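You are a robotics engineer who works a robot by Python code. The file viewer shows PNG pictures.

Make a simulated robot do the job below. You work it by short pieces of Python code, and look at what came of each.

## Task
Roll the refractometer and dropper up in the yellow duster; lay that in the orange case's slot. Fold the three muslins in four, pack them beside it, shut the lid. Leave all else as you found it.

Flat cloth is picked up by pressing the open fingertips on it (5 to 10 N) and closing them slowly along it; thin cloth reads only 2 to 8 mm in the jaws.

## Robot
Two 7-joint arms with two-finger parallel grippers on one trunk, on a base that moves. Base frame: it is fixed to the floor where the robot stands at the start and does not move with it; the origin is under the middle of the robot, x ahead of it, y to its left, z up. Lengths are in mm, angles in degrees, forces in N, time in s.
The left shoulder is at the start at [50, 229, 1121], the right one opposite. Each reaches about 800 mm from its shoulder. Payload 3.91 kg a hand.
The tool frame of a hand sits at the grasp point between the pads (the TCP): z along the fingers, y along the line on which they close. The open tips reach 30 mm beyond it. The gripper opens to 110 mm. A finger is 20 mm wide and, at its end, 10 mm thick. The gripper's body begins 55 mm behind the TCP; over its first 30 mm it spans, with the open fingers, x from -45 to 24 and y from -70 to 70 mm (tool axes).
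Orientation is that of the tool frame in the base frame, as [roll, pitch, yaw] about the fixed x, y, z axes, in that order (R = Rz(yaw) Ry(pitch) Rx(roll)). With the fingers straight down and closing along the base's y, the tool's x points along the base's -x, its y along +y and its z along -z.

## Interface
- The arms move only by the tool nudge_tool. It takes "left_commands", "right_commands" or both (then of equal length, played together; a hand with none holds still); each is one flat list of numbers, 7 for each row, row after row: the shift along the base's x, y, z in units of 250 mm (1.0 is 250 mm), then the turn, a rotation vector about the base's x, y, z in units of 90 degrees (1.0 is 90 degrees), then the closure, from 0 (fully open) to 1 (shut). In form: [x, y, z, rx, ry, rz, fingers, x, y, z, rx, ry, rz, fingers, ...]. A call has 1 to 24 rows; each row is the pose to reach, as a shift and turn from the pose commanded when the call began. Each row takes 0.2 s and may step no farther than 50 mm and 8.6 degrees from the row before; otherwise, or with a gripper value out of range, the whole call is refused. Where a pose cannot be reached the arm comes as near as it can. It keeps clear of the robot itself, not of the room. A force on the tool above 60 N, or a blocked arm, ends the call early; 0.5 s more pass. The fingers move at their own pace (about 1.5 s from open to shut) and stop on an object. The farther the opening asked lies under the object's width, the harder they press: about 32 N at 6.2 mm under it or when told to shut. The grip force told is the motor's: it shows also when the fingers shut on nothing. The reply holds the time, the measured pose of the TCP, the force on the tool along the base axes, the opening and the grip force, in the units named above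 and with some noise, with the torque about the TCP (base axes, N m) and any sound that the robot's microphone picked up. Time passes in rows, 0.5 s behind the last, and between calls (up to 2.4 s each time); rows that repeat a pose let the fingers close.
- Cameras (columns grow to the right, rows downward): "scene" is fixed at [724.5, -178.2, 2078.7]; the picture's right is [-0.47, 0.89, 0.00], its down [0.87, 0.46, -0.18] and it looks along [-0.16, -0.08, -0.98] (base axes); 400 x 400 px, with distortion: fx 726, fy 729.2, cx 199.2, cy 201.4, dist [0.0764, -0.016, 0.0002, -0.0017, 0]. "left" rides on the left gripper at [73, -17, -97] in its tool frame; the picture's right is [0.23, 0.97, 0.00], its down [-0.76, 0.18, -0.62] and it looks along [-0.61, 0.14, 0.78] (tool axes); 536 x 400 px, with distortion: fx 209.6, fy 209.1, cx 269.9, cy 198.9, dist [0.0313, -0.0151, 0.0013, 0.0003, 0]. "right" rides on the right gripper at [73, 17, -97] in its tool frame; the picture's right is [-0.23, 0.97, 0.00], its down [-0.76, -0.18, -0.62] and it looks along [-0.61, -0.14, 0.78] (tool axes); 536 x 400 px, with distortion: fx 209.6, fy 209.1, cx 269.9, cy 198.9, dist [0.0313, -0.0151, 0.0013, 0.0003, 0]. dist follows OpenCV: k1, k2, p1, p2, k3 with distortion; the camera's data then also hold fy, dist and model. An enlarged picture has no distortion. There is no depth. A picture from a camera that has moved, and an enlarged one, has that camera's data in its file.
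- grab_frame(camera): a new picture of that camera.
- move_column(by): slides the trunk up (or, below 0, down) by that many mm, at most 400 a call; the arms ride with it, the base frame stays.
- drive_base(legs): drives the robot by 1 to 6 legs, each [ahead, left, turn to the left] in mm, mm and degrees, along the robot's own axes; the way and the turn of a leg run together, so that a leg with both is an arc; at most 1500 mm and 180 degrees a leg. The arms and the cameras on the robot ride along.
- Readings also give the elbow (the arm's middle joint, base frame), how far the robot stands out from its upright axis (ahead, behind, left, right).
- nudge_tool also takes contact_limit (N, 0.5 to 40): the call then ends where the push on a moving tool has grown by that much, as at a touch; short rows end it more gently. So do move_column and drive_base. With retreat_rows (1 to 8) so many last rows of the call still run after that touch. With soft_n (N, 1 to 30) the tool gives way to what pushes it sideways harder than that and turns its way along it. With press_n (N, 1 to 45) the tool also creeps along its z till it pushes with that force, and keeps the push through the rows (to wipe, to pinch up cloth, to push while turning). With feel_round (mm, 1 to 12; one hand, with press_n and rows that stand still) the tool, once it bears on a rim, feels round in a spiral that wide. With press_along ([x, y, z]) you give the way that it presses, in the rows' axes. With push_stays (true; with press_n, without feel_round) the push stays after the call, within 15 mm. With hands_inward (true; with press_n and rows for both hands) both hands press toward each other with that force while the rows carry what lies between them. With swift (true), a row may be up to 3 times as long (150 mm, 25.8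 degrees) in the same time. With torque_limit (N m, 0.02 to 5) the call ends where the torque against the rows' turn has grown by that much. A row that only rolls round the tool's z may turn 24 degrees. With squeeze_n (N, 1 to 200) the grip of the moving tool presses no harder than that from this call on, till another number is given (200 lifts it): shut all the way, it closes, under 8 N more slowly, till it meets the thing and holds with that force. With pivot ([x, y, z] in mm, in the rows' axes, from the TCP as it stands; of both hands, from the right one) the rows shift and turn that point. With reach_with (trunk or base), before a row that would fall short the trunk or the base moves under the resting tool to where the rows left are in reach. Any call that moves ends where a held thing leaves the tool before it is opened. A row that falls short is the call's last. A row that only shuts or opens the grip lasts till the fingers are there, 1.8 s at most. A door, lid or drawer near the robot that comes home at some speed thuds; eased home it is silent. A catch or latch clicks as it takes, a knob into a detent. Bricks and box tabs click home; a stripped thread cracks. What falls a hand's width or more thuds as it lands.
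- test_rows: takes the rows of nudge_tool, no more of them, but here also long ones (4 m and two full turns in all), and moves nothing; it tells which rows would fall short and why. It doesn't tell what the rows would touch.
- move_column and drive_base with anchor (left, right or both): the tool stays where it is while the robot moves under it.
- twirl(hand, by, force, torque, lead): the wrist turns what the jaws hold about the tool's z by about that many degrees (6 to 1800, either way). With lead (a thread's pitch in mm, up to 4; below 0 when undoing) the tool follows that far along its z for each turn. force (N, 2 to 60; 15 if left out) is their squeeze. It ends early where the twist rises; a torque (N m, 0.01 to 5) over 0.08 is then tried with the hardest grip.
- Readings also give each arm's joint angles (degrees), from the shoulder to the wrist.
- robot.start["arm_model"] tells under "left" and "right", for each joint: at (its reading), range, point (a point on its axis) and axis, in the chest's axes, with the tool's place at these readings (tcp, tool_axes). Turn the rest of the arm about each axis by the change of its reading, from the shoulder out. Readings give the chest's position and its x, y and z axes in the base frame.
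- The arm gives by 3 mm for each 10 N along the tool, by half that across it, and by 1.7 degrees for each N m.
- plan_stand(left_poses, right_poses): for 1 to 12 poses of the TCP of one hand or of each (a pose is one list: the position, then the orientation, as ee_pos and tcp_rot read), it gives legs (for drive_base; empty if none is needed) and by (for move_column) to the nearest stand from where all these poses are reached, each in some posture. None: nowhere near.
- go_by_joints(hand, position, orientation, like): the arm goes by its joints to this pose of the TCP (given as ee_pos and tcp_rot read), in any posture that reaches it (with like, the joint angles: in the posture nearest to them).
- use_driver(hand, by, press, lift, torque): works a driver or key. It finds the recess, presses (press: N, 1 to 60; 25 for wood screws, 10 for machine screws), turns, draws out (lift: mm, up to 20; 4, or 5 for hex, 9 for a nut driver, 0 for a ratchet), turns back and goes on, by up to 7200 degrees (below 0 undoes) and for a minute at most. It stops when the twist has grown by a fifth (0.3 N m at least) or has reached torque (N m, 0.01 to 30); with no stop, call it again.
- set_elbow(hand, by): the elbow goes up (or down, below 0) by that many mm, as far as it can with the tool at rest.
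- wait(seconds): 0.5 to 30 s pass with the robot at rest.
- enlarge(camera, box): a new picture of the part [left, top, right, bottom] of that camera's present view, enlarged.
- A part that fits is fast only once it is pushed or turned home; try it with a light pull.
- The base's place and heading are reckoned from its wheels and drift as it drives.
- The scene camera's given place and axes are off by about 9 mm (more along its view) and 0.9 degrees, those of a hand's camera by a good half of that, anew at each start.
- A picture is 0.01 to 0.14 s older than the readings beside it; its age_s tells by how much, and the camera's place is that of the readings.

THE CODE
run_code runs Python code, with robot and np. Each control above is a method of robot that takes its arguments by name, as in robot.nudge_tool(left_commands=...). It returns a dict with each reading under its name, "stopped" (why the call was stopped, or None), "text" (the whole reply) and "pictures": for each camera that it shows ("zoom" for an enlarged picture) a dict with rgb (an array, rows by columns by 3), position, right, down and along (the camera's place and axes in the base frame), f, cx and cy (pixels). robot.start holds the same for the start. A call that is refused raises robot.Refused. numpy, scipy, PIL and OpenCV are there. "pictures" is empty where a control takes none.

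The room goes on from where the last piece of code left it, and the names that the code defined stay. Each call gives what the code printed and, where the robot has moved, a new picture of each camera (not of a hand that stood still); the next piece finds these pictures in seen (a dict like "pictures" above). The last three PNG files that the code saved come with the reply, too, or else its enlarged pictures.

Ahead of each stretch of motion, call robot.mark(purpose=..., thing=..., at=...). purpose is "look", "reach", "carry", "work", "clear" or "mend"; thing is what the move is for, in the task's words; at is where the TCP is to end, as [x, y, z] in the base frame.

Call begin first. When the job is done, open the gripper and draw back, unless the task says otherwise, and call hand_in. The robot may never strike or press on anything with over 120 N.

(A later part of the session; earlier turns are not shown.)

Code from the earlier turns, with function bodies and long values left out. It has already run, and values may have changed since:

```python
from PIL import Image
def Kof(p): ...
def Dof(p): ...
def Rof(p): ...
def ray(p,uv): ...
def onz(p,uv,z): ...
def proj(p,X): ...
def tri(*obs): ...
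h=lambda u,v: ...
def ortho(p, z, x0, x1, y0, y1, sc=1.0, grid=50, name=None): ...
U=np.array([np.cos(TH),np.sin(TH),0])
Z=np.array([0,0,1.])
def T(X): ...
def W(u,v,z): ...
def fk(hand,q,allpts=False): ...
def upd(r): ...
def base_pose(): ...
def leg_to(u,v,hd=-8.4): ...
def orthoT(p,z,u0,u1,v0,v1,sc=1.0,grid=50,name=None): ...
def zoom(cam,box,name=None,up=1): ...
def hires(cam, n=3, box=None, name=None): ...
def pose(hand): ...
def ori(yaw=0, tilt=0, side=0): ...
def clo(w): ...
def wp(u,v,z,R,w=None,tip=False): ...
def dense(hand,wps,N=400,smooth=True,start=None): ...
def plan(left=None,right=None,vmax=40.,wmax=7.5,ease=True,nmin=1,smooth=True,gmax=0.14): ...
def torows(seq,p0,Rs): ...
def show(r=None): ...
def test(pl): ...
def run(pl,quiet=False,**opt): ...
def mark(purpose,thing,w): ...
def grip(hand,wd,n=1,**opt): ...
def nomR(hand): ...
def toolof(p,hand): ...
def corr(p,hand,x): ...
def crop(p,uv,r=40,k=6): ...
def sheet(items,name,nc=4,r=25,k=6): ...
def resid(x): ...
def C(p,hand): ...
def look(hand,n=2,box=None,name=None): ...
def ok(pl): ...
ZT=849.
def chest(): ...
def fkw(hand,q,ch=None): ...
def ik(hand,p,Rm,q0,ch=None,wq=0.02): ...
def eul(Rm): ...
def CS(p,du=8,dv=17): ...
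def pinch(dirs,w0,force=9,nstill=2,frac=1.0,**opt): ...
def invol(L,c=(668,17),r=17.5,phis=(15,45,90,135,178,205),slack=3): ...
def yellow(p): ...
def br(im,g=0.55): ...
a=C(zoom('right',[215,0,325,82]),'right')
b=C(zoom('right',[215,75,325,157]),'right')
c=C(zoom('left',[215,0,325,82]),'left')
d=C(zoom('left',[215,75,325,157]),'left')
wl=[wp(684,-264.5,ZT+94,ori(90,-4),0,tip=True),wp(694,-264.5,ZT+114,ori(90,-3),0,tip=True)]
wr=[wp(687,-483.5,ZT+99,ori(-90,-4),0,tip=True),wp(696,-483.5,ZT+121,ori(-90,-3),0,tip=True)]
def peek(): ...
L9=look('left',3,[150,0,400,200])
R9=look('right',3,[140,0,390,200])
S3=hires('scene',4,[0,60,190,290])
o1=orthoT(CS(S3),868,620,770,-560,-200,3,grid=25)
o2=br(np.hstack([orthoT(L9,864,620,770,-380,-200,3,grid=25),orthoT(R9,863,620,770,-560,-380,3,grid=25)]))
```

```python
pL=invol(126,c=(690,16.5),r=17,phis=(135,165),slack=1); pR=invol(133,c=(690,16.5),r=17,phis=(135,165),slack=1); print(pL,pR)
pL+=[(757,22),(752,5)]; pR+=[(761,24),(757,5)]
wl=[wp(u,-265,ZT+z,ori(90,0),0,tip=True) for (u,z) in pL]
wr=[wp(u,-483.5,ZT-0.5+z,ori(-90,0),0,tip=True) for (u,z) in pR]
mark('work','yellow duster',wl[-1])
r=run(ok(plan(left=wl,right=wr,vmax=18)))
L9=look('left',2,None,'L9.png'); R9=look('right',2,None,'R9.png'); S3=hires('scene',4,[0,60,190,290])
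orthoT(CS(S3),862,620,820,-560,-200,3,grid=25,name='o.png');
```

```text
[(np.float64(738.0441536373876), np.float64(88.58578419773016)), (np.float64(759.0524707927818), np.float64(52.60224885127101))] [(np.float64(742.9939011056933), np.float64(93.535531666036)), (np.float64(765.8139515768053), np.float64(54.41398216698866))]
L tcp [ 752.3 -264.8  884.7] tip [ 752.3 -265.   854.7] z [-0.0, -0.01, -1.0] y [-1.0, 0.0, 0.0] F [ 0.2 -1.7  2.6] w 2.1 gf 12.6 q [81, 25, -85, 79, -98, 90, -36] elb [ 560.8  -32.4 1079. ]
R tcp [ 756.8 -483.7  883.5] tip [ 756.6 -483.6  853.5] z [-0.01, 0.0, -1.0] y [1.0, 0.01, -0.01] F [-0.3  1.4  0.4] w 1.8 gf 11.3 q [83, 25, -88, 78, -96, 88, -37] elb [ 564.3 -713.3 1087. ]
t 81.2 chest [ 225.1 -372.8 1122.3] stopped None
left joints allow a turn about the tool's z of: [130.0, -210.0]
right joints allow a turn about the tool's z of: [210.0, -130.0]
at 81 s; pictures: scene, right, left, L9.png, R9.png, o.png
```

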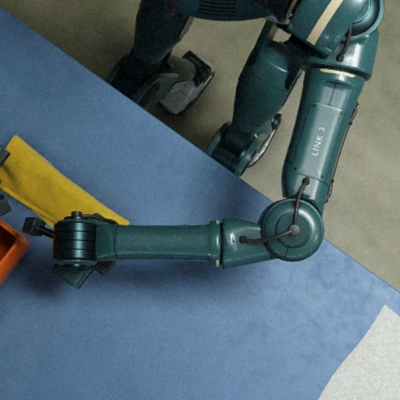

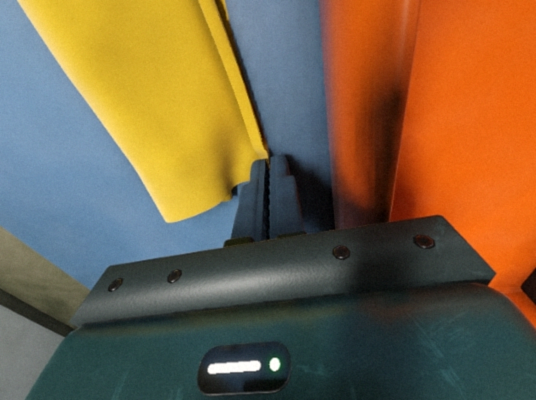

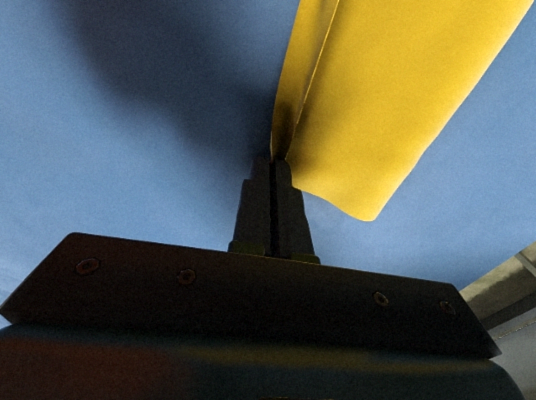

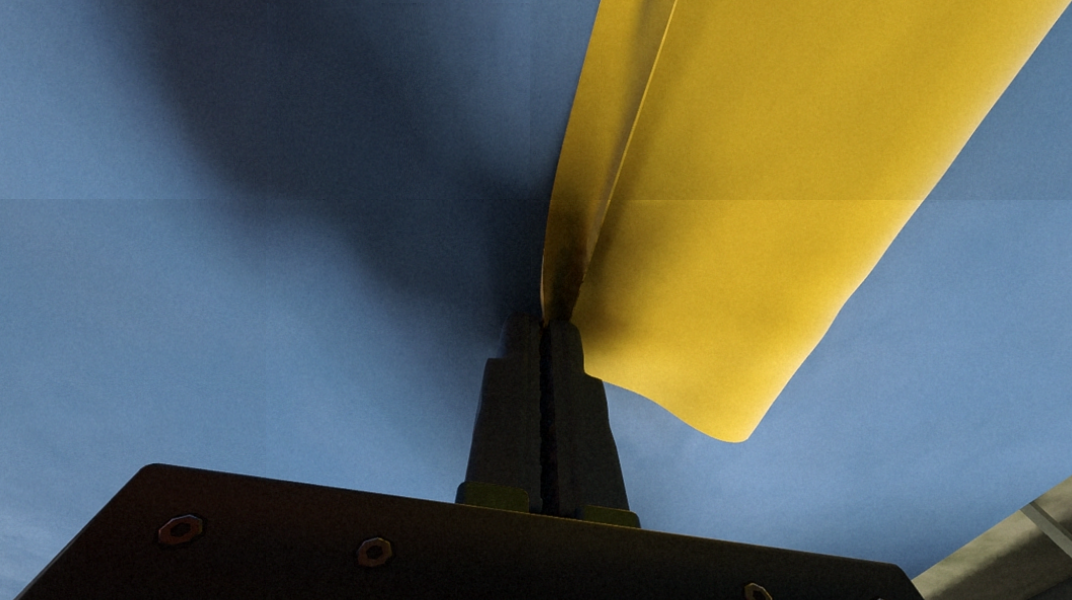

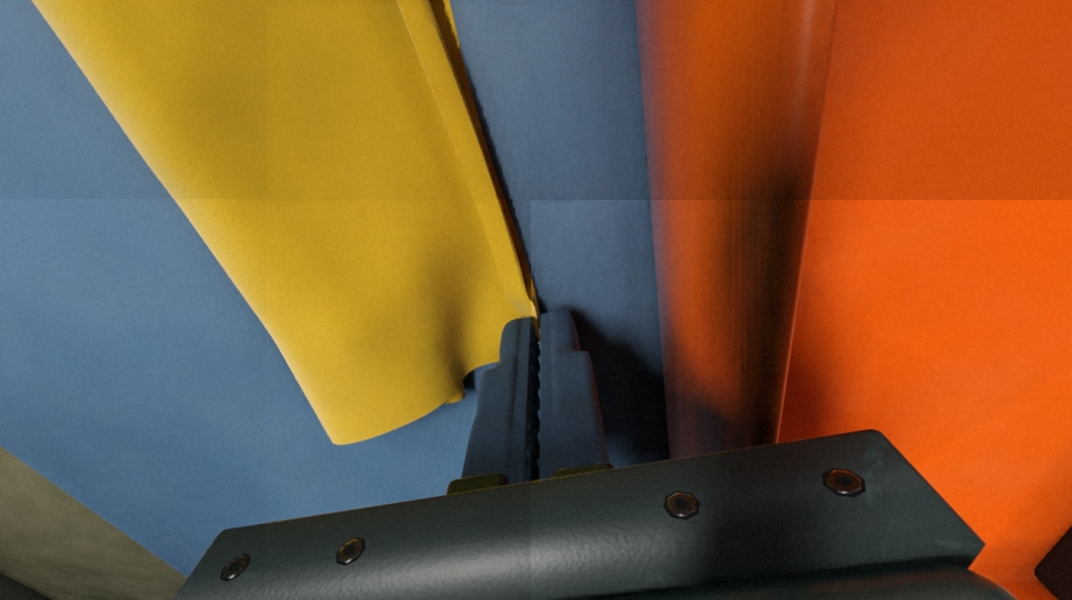

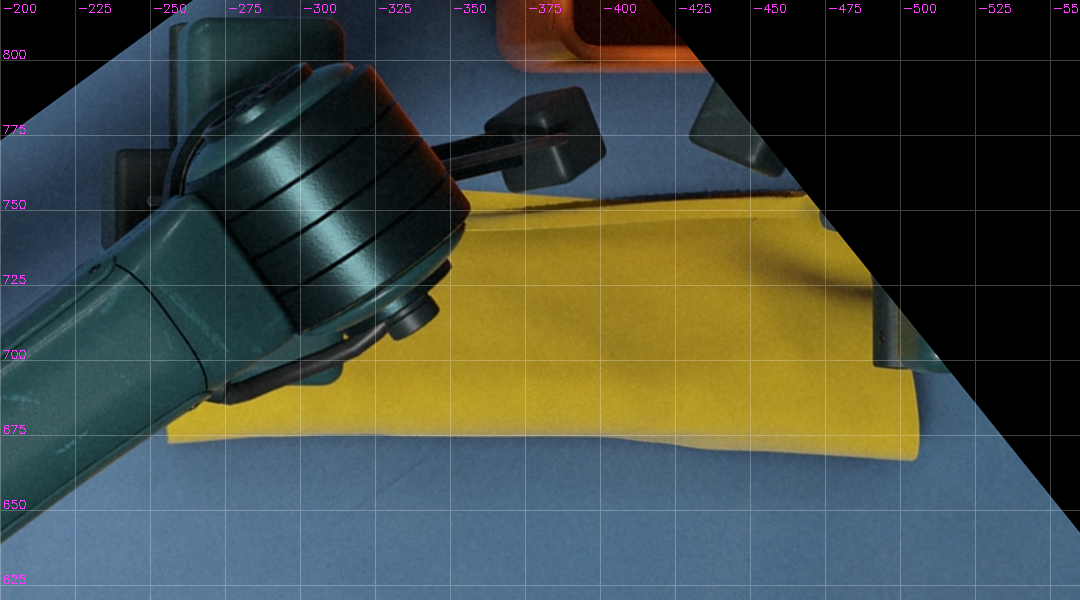

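```python
pL=[(748,10),(725,9.5),(708,6.5),(690,6)]; pR=[(752,10),(727,9.5),(708,6.5),(688,6)]
wl=[wp(u,-264.5,ZT+z,ori(90,0),0,tip=True) for (u,z) in pL]
wr=[wp(u,-484,ZT-0.5+z,ori(-90,0),0,tip=True) for (u,z) in pR]
mark('mend','yellow duster',wl[-1])
r=run(ok(plan(left=wl,right=wr,vmax=7)))
L9=look('left',2,None,'L9.png'); R9=look('right',2,None,'R9.png'); S3=hires('scene',4,[0,60,190,290])
orthoT(CS(S3),862,600,820,-560,-200,3,grid=25,name='o.png');
```

```text
L tcp [ 690.1 -263.9  884.4] tip [ 690.  -264.   854.4] z [-0.0, -0.0, -1.0] y [-1.0, 0.0, 0.0] F [ 0.5 -1.8  0.7] w 2.1 gf 12.4 q [81, 31, -86, 97, -98, 90, -25] elb [ 546.     0.7 1079. ]
R tcp [ 688.5 -484.1  884.8] tip [ 688.5 -484.2  854.8] z [-0.0, -0.0, -1.0] y [1.0, -0.01, -0.0] F [-0.1  2.5  0.2] w 1.8 gf 11.6 q [82, 32, -88, 98, -97, 88, -24] elb [ 547.3 -749.1 1086. ]
t 84.0 chest [ 225.2 -372.8 1122.8] stopped None
left joints allow a turn about the tool's z of: [140.0, -200.0]
right joints allow a turn about the tool's z of: [200.0, -140.0]
at 84 s; pictures: scene, right, left, L9.png, R9.png, o.png
```

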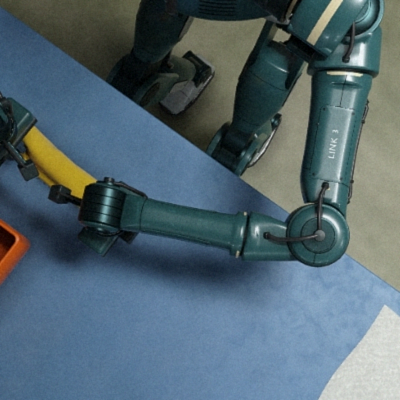

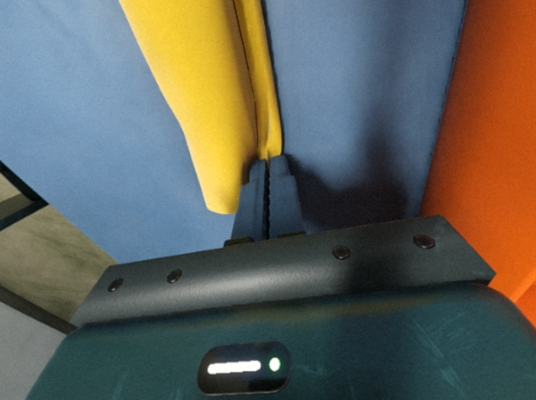

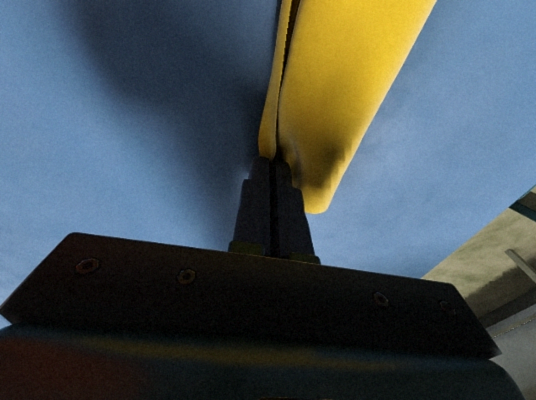

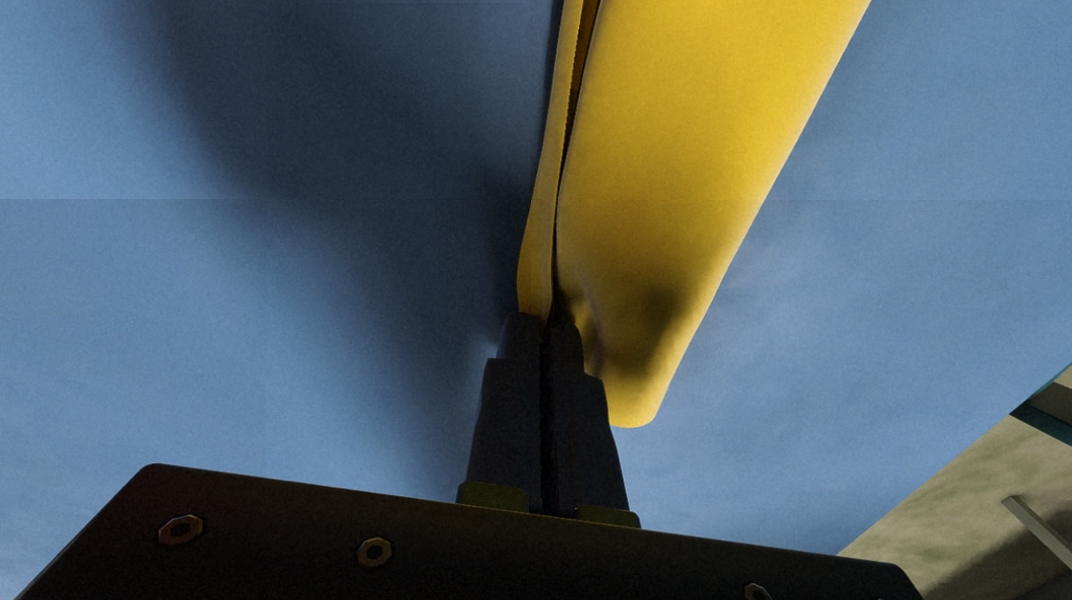

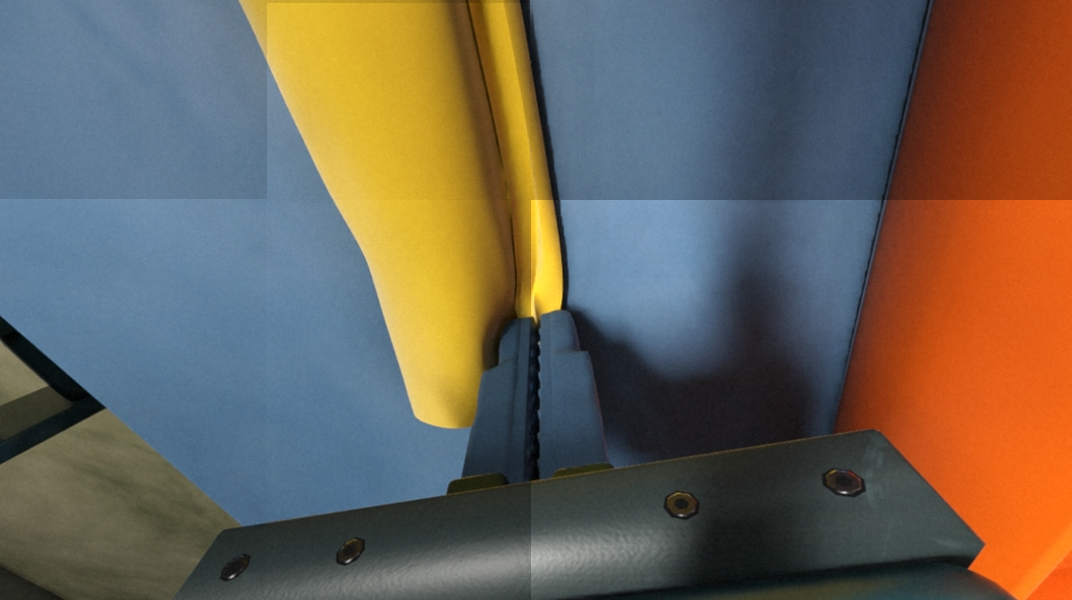

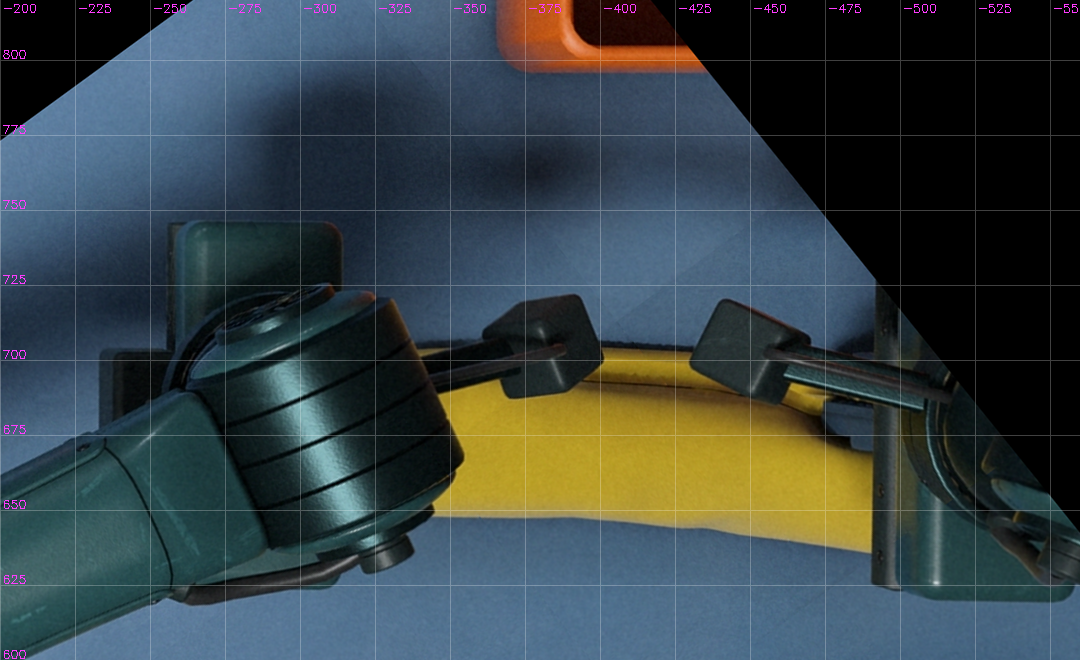

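```python
a=C(zoom('right',[190,0,330,105]),'right'); b=C(zoom('right',[190,95,330,200]),'right'); c=C(zoom('left',[220,0,360,105]),'left'); d=C(zoom('left',[220,95,360,200]),'left')
Image.fromarray(br(np.vstack([np.hstack([c['rgb'],a['rgb']]),np.hstack([d['rgb'],b['rgb']])]),0.7)).resize((1608,1188)).save('a.png')
o2=br(np.hstack([orthoT(L9,858,610,740,-380,-220,4,grid=20),orthoT(R9,857,610,740,-530,-370,4,grid=20)]),0.7); Image.fromarray(o2).save('o.png')
show()
```

```text
L tcp [ 690.1 -263.9  884.4] tip [ 690.  -264.   854.4] z [-0.0, -0.0, -1.0] y [-1.0, 0.0, 0.0] F [ 0.5 -1.8  0.7] w 2.1 gf 12.4 q [81, 31, -86, 97, -98, 90, -25] elb [ 546.     0.7 1079. ]
R tcp [ 688.5 -484.1  884.8] tip [ 688.5 -484.2  854.8] z [-0.0, -0.0, -1.0] y [1.0, -0.01, -0.0] F [-0.1  2.5  0.2] w 1.8 gf 11.6 q [82, 32, -88, 98, -97, 88, -24] elb [ 547.3 -749.1 1086. ]
t 84.0 chest [ 225.2 -372.8 1122.8] stopped None
at 84 s; pictures: a.png, o.png
```

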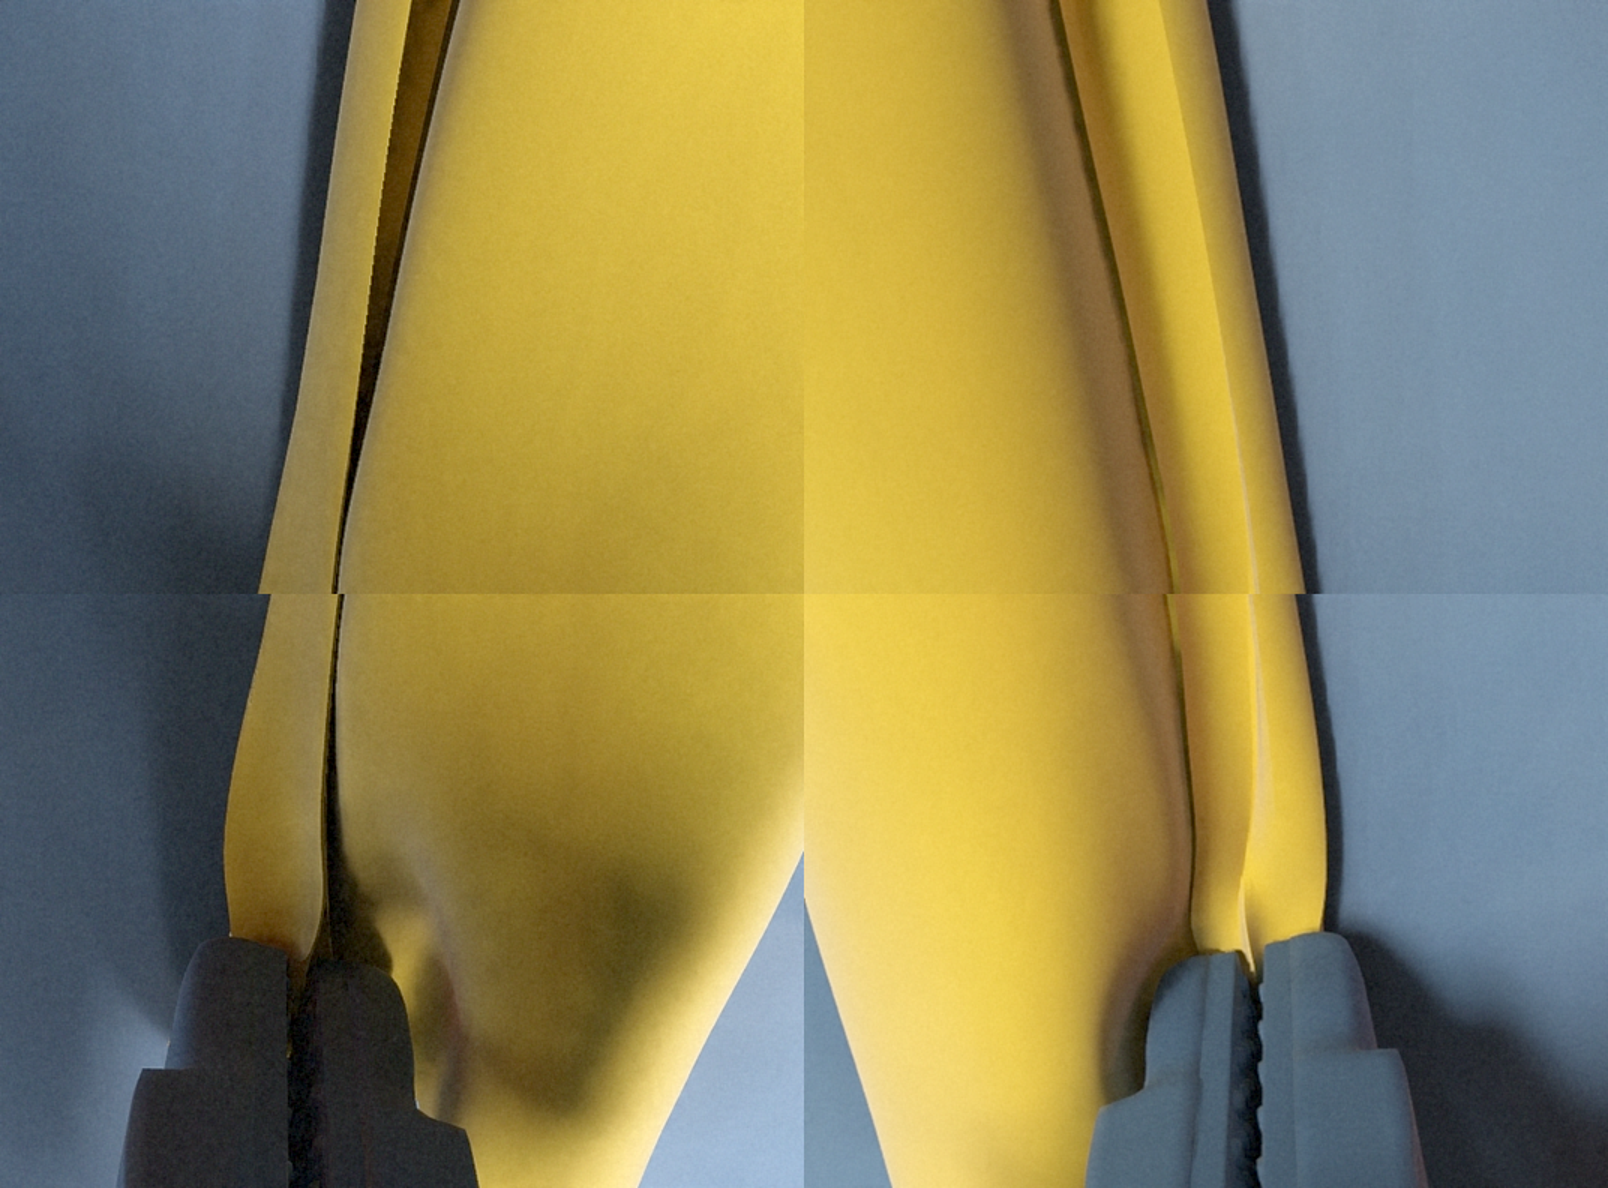

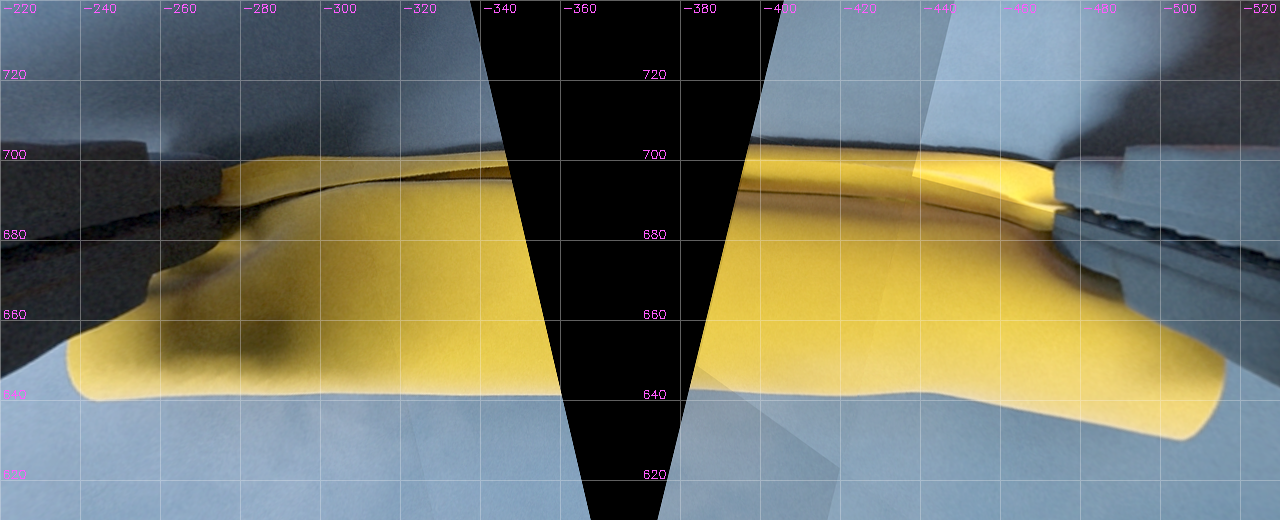

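```python
pL=[(706,10),(712,32),(692,68),(652,86)]; pR=[(708,10),(717,33),(696,73),(652,92)]
wl=[wp(u,-264.5,ZT+z,ori(90,0),0,tip=True) for (u,z) in pL]
wr=[wp(u,-483.5,ZT-0.5+z,ori(-90,0),0,tip=True) for (u,z) in pR]
mark('mend','yellow duster',wl[-1])
r=run(ok(plan(left=wl,right=wr,vmax=16)))
L9=look('left',3,[100,0,400,210]); R9=look('right',3,[140,0,440,210]); S3=hires('scene',4,[0,60,190,290])
o1=orthoT(CS(S3),862,620,770,-560,-200,3,grid=25)
o2=br(np.hstack([orthoT(L9,862,620,770,-380,-200,3,grid=25),orthoT(R9,861,620,770,-560,-380,3,grid=25)]),0.7)
Image.fromarray(np.vstack([o1,o2])).save('o.png'); Image.fromarray(br(np.hstack([L9['rgb'],R9['rgb']]),0.7)).save('a.png')
```

```text
L tcp [ 652.5 -264.3  964.6] tip [ 652.5 -264.1  934.6] z [-0.0, 0.01, -1.0] y [-1.0, -0.01, -0.0] F [ 0.1 -0.6  0.1] w 2.1 gf 12.3 q [88, 33, -81, 106, -90, 98, -17] elb [ 543.1   11.6 1113.9]
R tcp [ 652.3 -483.5  969.9] tip [ 652.3 -483.5  939.9] z [0.0, -0.0, -1.0] y [1.0, 0.0, 0.0] F [-0.3  0.5  0. ] w 1.8 gf 11.6 q [90, 35, -82, 107, -88, 97, -18] elb [ 543.1 -760.8 1122.9]
t 86.5 chest [ 225.4 -372.8 1122.8] stopped None
left joints allow a turn about the tool's z of: [150.0, -190.0]
right joints allow a turn about the tool's z of: [190.0, -150.0]
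at 87 s; pictures: scene, right, left, o.png, a.png
```

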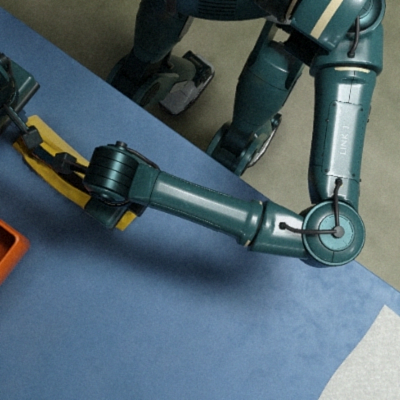

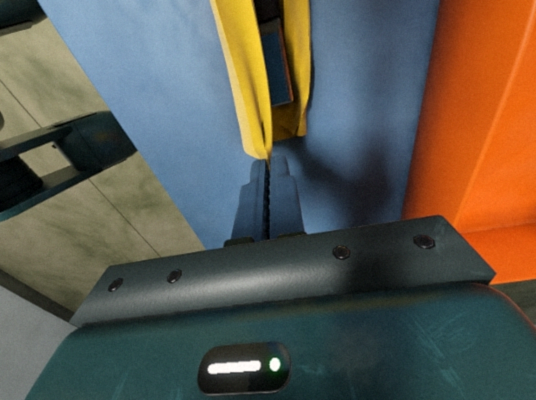

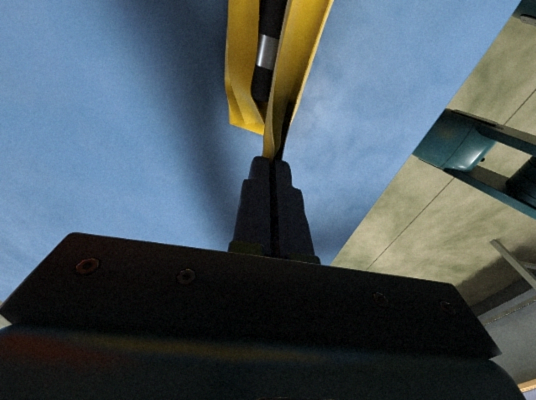

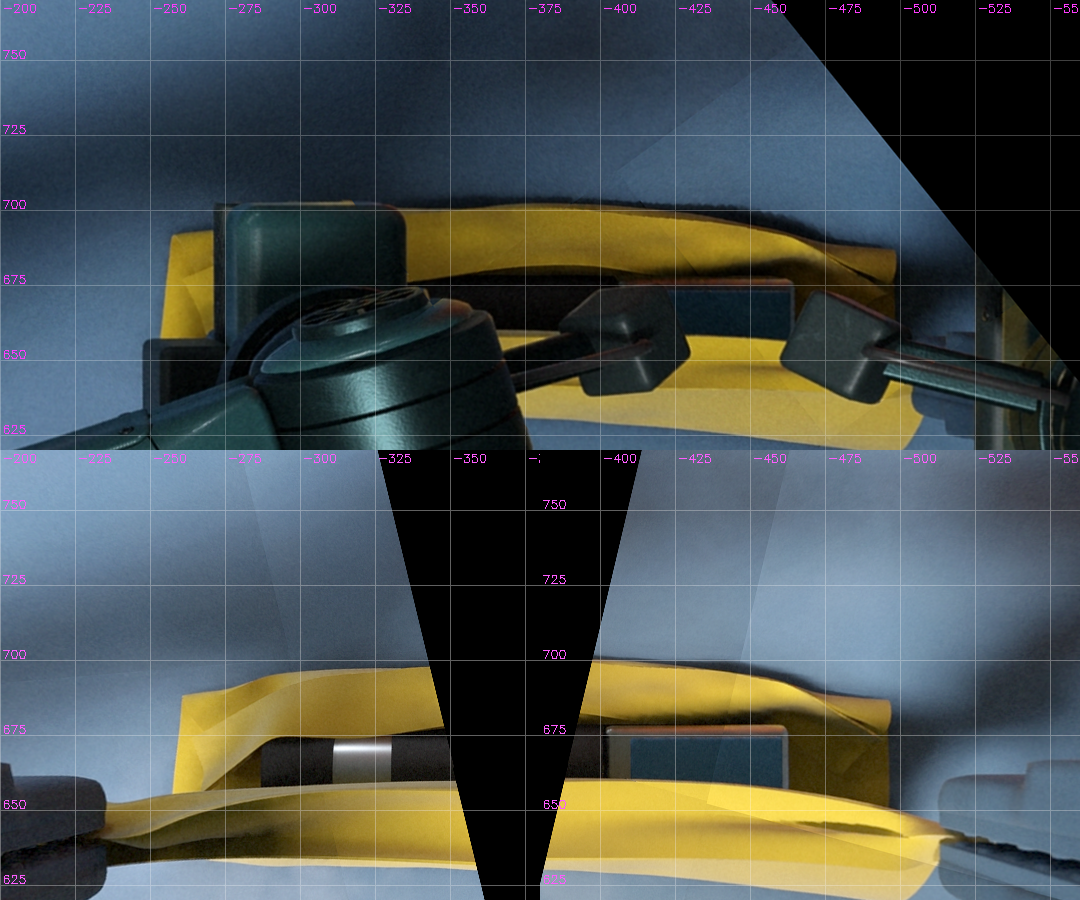

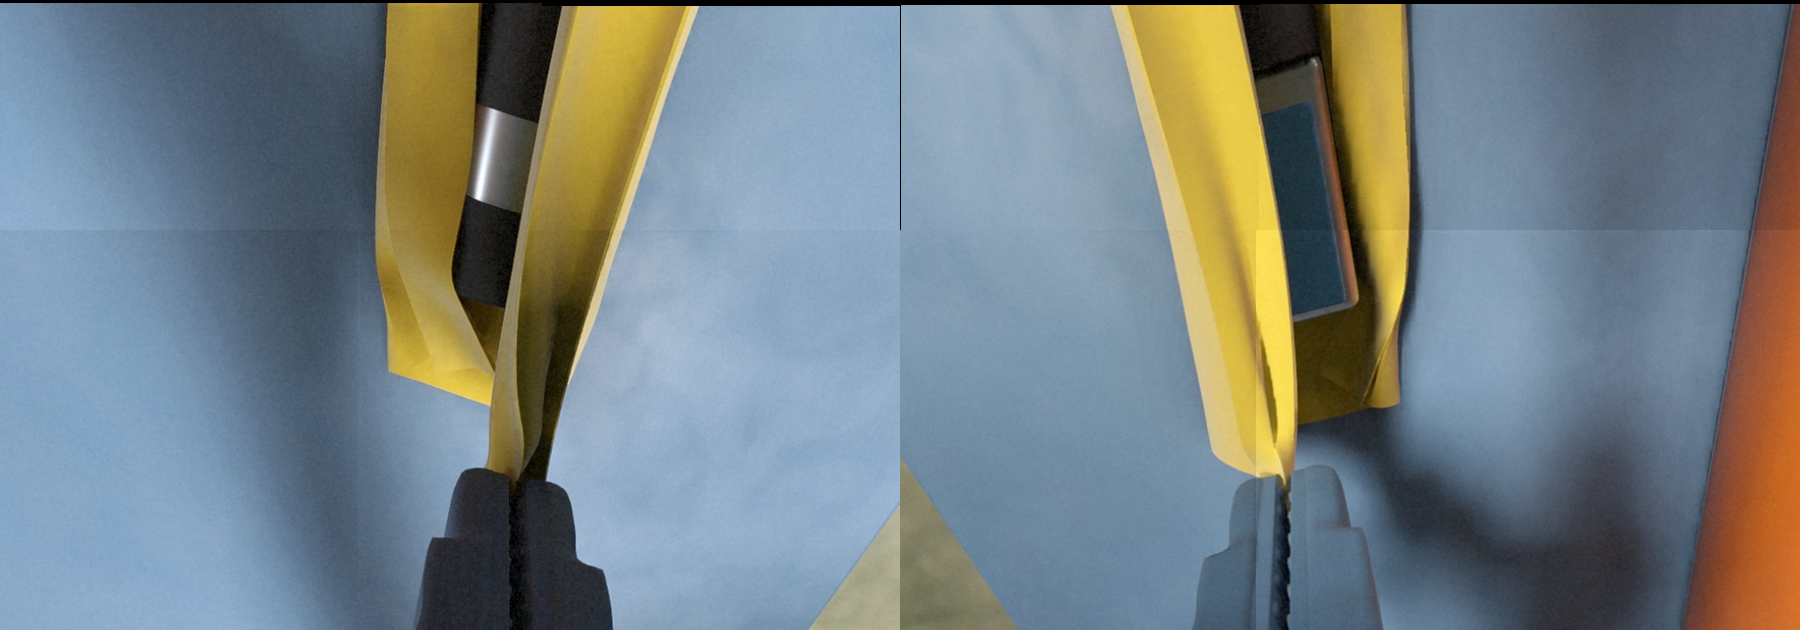

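```python
pL=invol(126,c=(663,16.5),r=17,phis=(105,135,165),slack=1.5); pR=invol(133,c=(663,16.5),r=17,phis=(105,135,165),slack=1.5)
pL+=[(730,22),(725,4.5)]; pR+=[(735,24),(731,4.5)]
wl=[wp(u,-264.5,ZT+z,ori(90,0),0,tip=True) for (u,z) in pL]
wr=[wp(u,-483.5,ZT-0.5+z,ori(-90,0),0,tip=True) for (u,z) in pR]
mark('work','yellow duster',wl[-1])
r=run(ok(plan(left=wl,right=wr,vmax=18)))
L9=look('left',3,[150,0,536,240]); R9=look('right',3,[0,0,386,240]); S3=hires('scene',4,[0,60,190,290])
o1=orthoT(CS(S3),858,620,770,-560,-200,3,grid=25)
o2=br(np.hstack([orthoT(L9,856,620,770,-380,-200,3,grid=25),orthoT(R9,855,620,770,-560,-380,3,grid=25)]),0.7)
Image.fromarray(np.vstack([o1,o2])).save('o.png'); peek();
```

```text
L tcp [ 724.8 -265.2  884.4] tip [ 724.9 -265.2  854.4] z [0.0, -0.0, -1.0] y [-1.0, 0.0, -0.0] F [ 0.6 -1.2  2.5] w 2.1 gf 11.8 q [81, 28, -86, 87, -98, 90, -31] elb [ 554.7  -17.3 1078.8]
R tcp [ 730.7 -483.9  883.6] tip [ 730.8 -483.8  853.6] z [0.0, 0.0, -1.0] y [1.0, -0.0, 0.0] F [-0.4  1.2  0.3] w 1.8 gf 11.8 q [82, 28, -87, 86, -97, 88, -32] elb [ 556.4 -729.8 1083. ]
t 89.5 chest [ 225.1 -372.9 1122.9] stopped None
left joints allow a turn about the tool's z of: [140.0, -200.0]
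right joints allow a turn about the tool's z of: [200.0, -140.0]
at 89 s; pictures: scene, right, left, o.png, a.png
```

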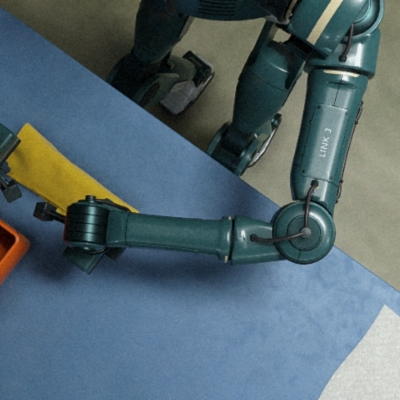

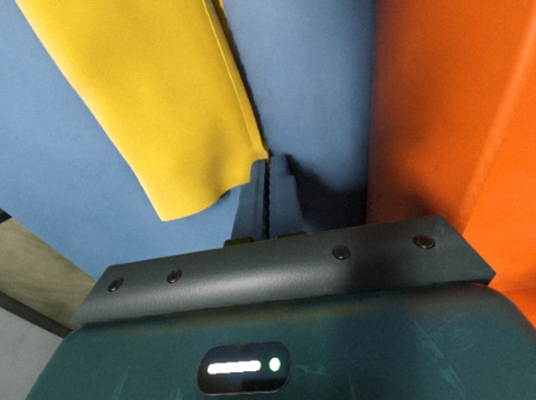

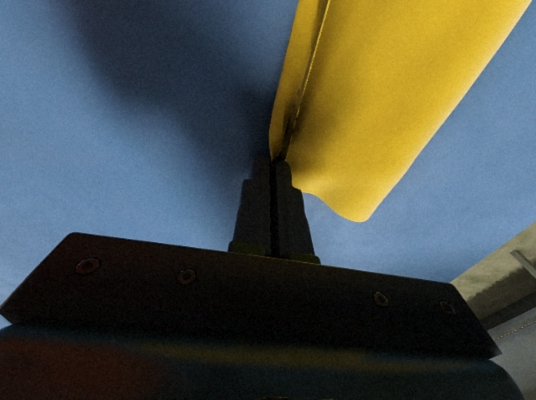

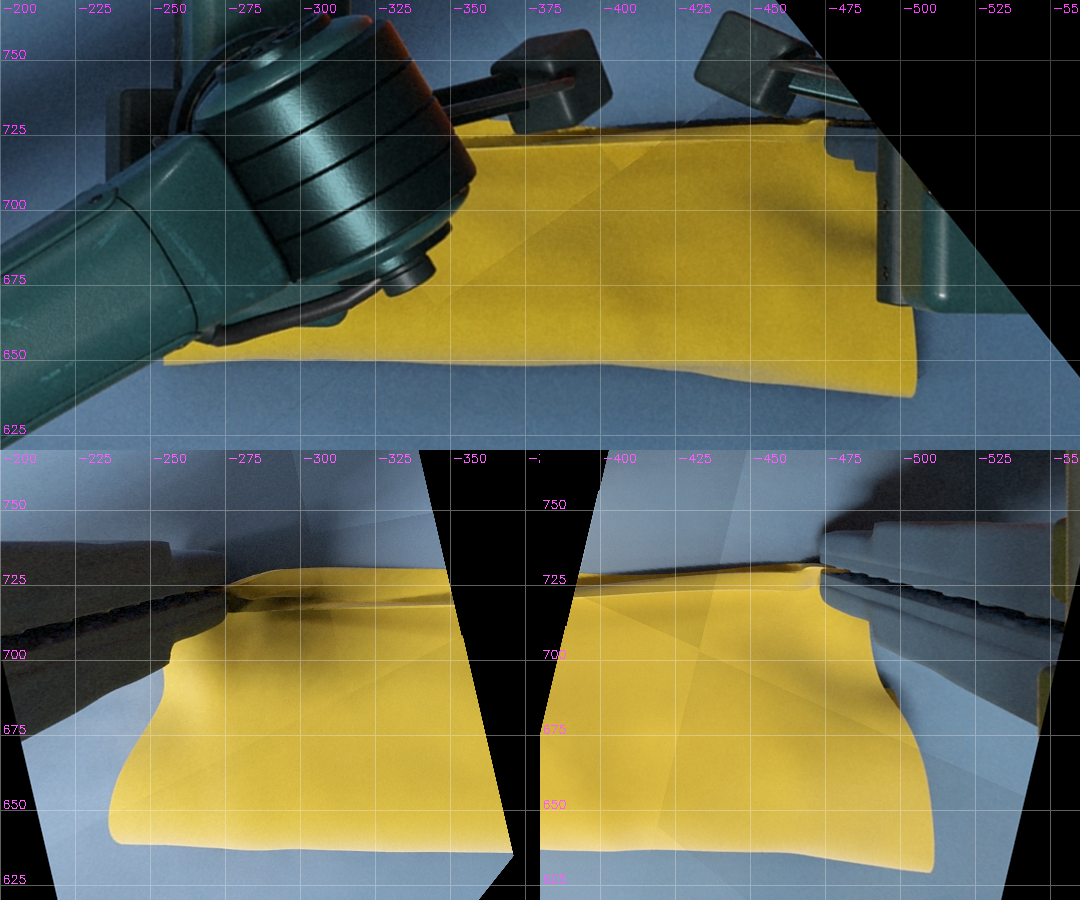

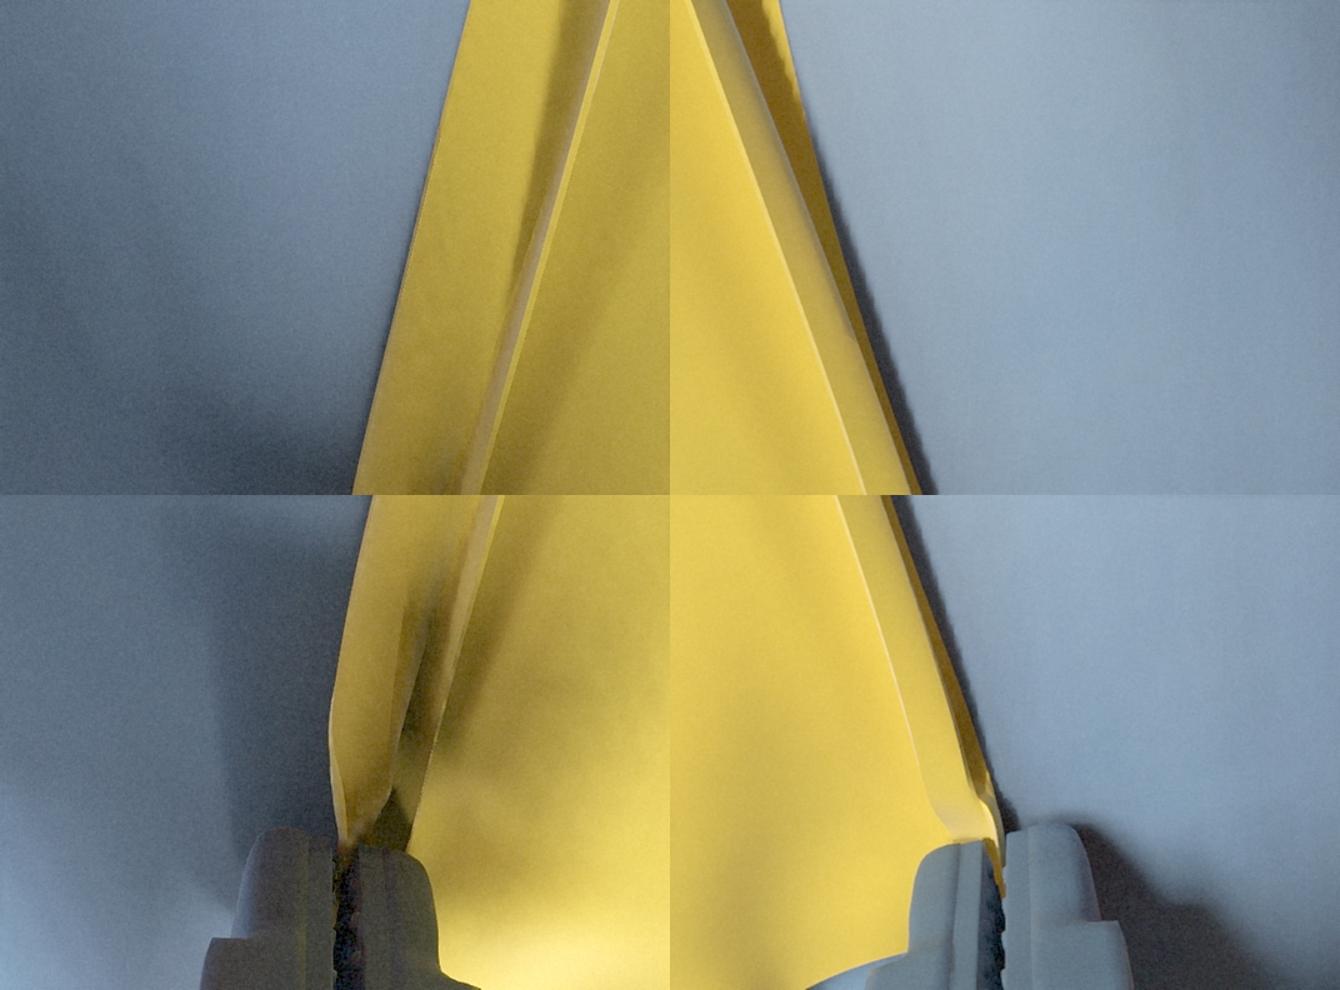

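```python
pl={}
for hd,D,dz in(('left',44,-1.0),('right',35,-1.8)):
    p,Rm=pose(hd); rows=[(p+U*3+Z*dz*0.3,Rm,clo(8)),(p+U*6+Z*dz*0.6,Rm,clo(14))]
    for k in range(1,6): rows.append((p+U*(6+(D-6)*k/5)+Z*dz,Rm,clo(14)))
    rows+=[(p+U*D+Z*8,Rm,clo(14)),(p+U*(D-4)+Z*28,Rm,clo(14)),(p+U*(D-12)+Z*50,Rm,clo(14))]
    pl[hd]=rows
mark('work','yellow duster',pl['left'][6][0])
r=run(ok(pl))
L9=look('left',3,[150,0,536,240]); R9=look('right',3,[0,0,386,240]); S3=hires('scene',4,[0,60,190,290])
o1=orthoT(CS(S3),856,620,790,-560,-200,3,grid=25)
o2=br(np.hstack([orthoT(L9,853,620,790,-380,-200,3,grid=25),orthoT(R9,852,620,790,-560,-380,3,grid=25)]),0.7)
Image.fromarray(np.vstack([o1,o2])).save('o.png'); Image.fromarray(br(np.hstack([L9['rgb'],R9['rgb']]),0.8)).resize((1737,540)).save('a.png')
```

```text
L tcp [ 756.  -264.9  933.4] tip [ 756.1 -265.   903.4] z [0.0, -0.0, -1.0] y [-1.0, 0.0, -0.0] F [0.2 0.  0.3] w 13.5 gf 0.1 q [86, 24, -83, 79, -95, 94, -36] elb [ 563.9  -33.  1103. ]
R tcp [ 753.3 -483.6  933.4] tip [ 753.4 -483.5  903.4] z [0.0, 0.0, -1.0] y [1.0, -0.0, 0.0] F [-0.3  0.3  0.2] w 14.4 gf 0.2 q [86, 26, -85, 81, -94, 93, -35] elb [ 563.9 -717.4 1107. ]
t 92.0 chest [ 225.3 -372.9 1122.8] stopped None
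left joints allow a turn about the tool's z of: [130.0, -210.0]
right joints allow a turn about the tool's z of: [210.0, -130.0]
at 92 s; pictures: scene, right, left, o.png, a.png
```

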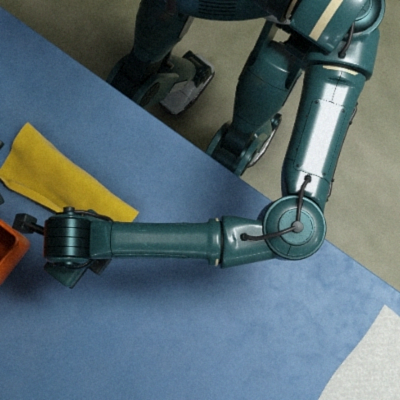

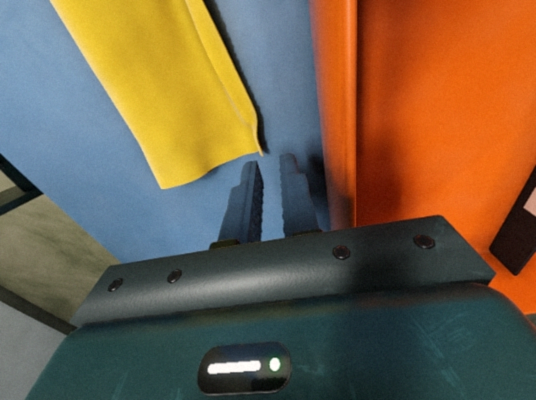

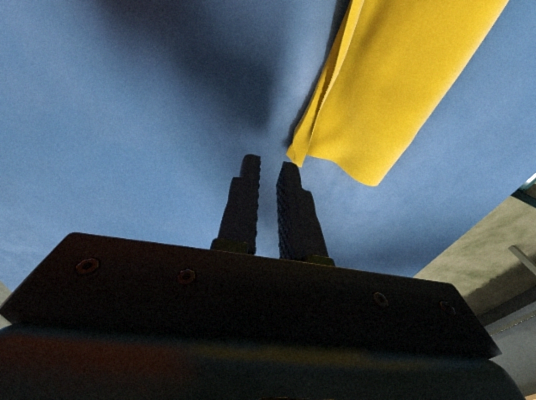

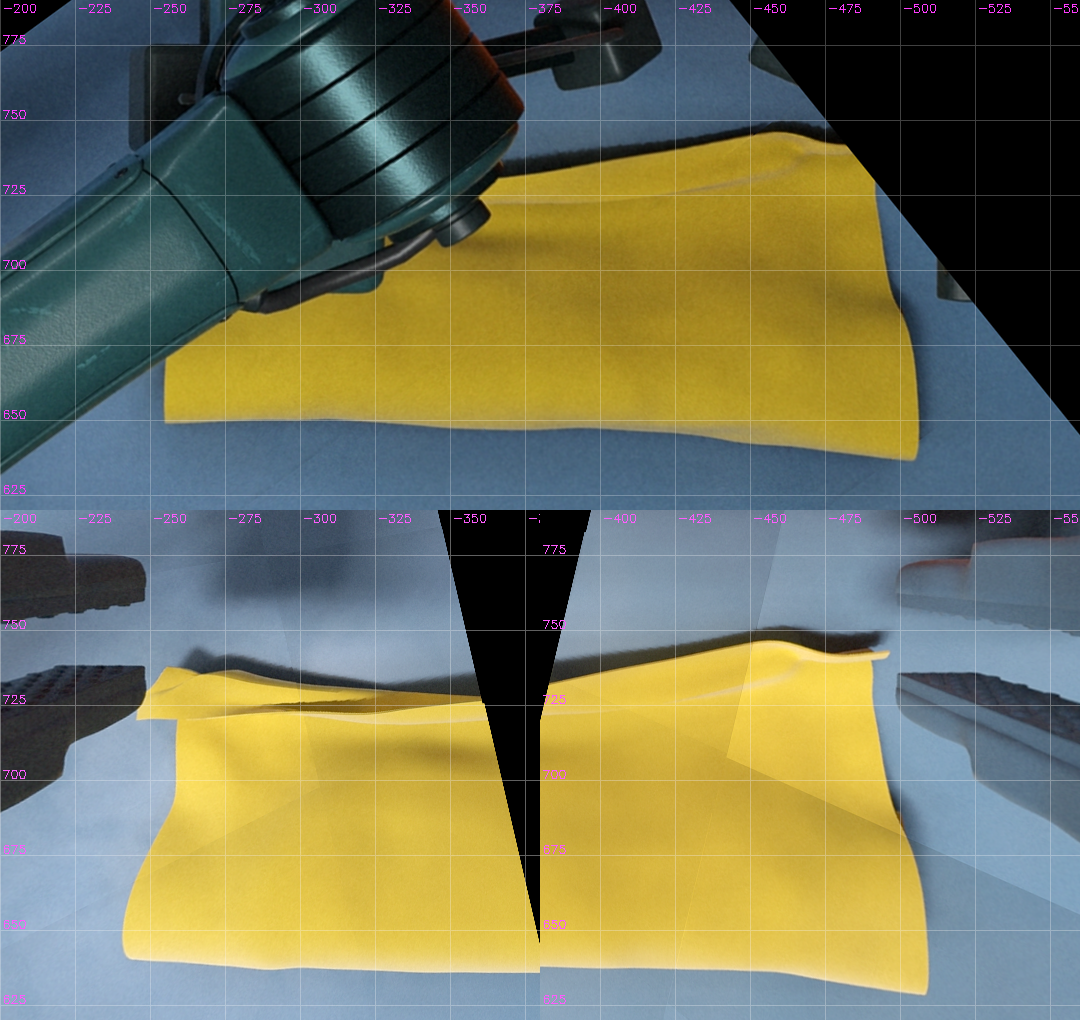

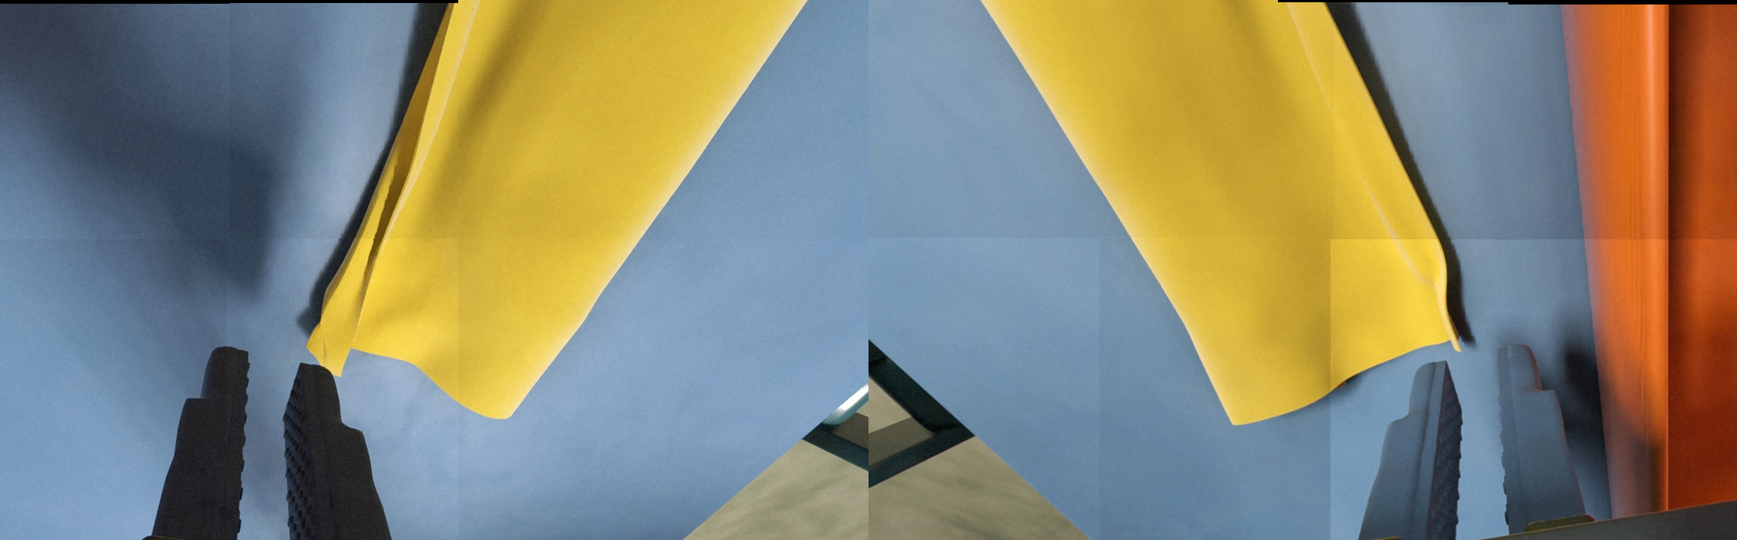

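```python
S4=hires('scene',4,[90,0,390,190]); Image.fromarray(br(S4['rgb'],0.6)).save('a.png')
q=CS(S4)
Image.fromarray(br(orthoT(q,900,200,560,-650,-50,2,grid=50),0.6)).save('o.png')
for hd,tg in(('right',wp(1074,-537,877,ori(-90,42),tip=True)),('left',wp(1074,-537,877,ori(90,42),tip=True))):
    r_=robot.plan_stand(**{hd+'_poses':[[float(x) for x in tg[0]]+eul(tg[1])]}); print(hd,r_['text'])
```

```text
right legs: [[75.0, 0.0, 0.0], [0.0, 0.0, 30.0]]
by: 0.0
left legs: [[0.0, -150.0, 0.0], [0.0, 0.0, -60.0]]
by: 0.0
at 92 s; pictures: scene, a.png, o.png
```

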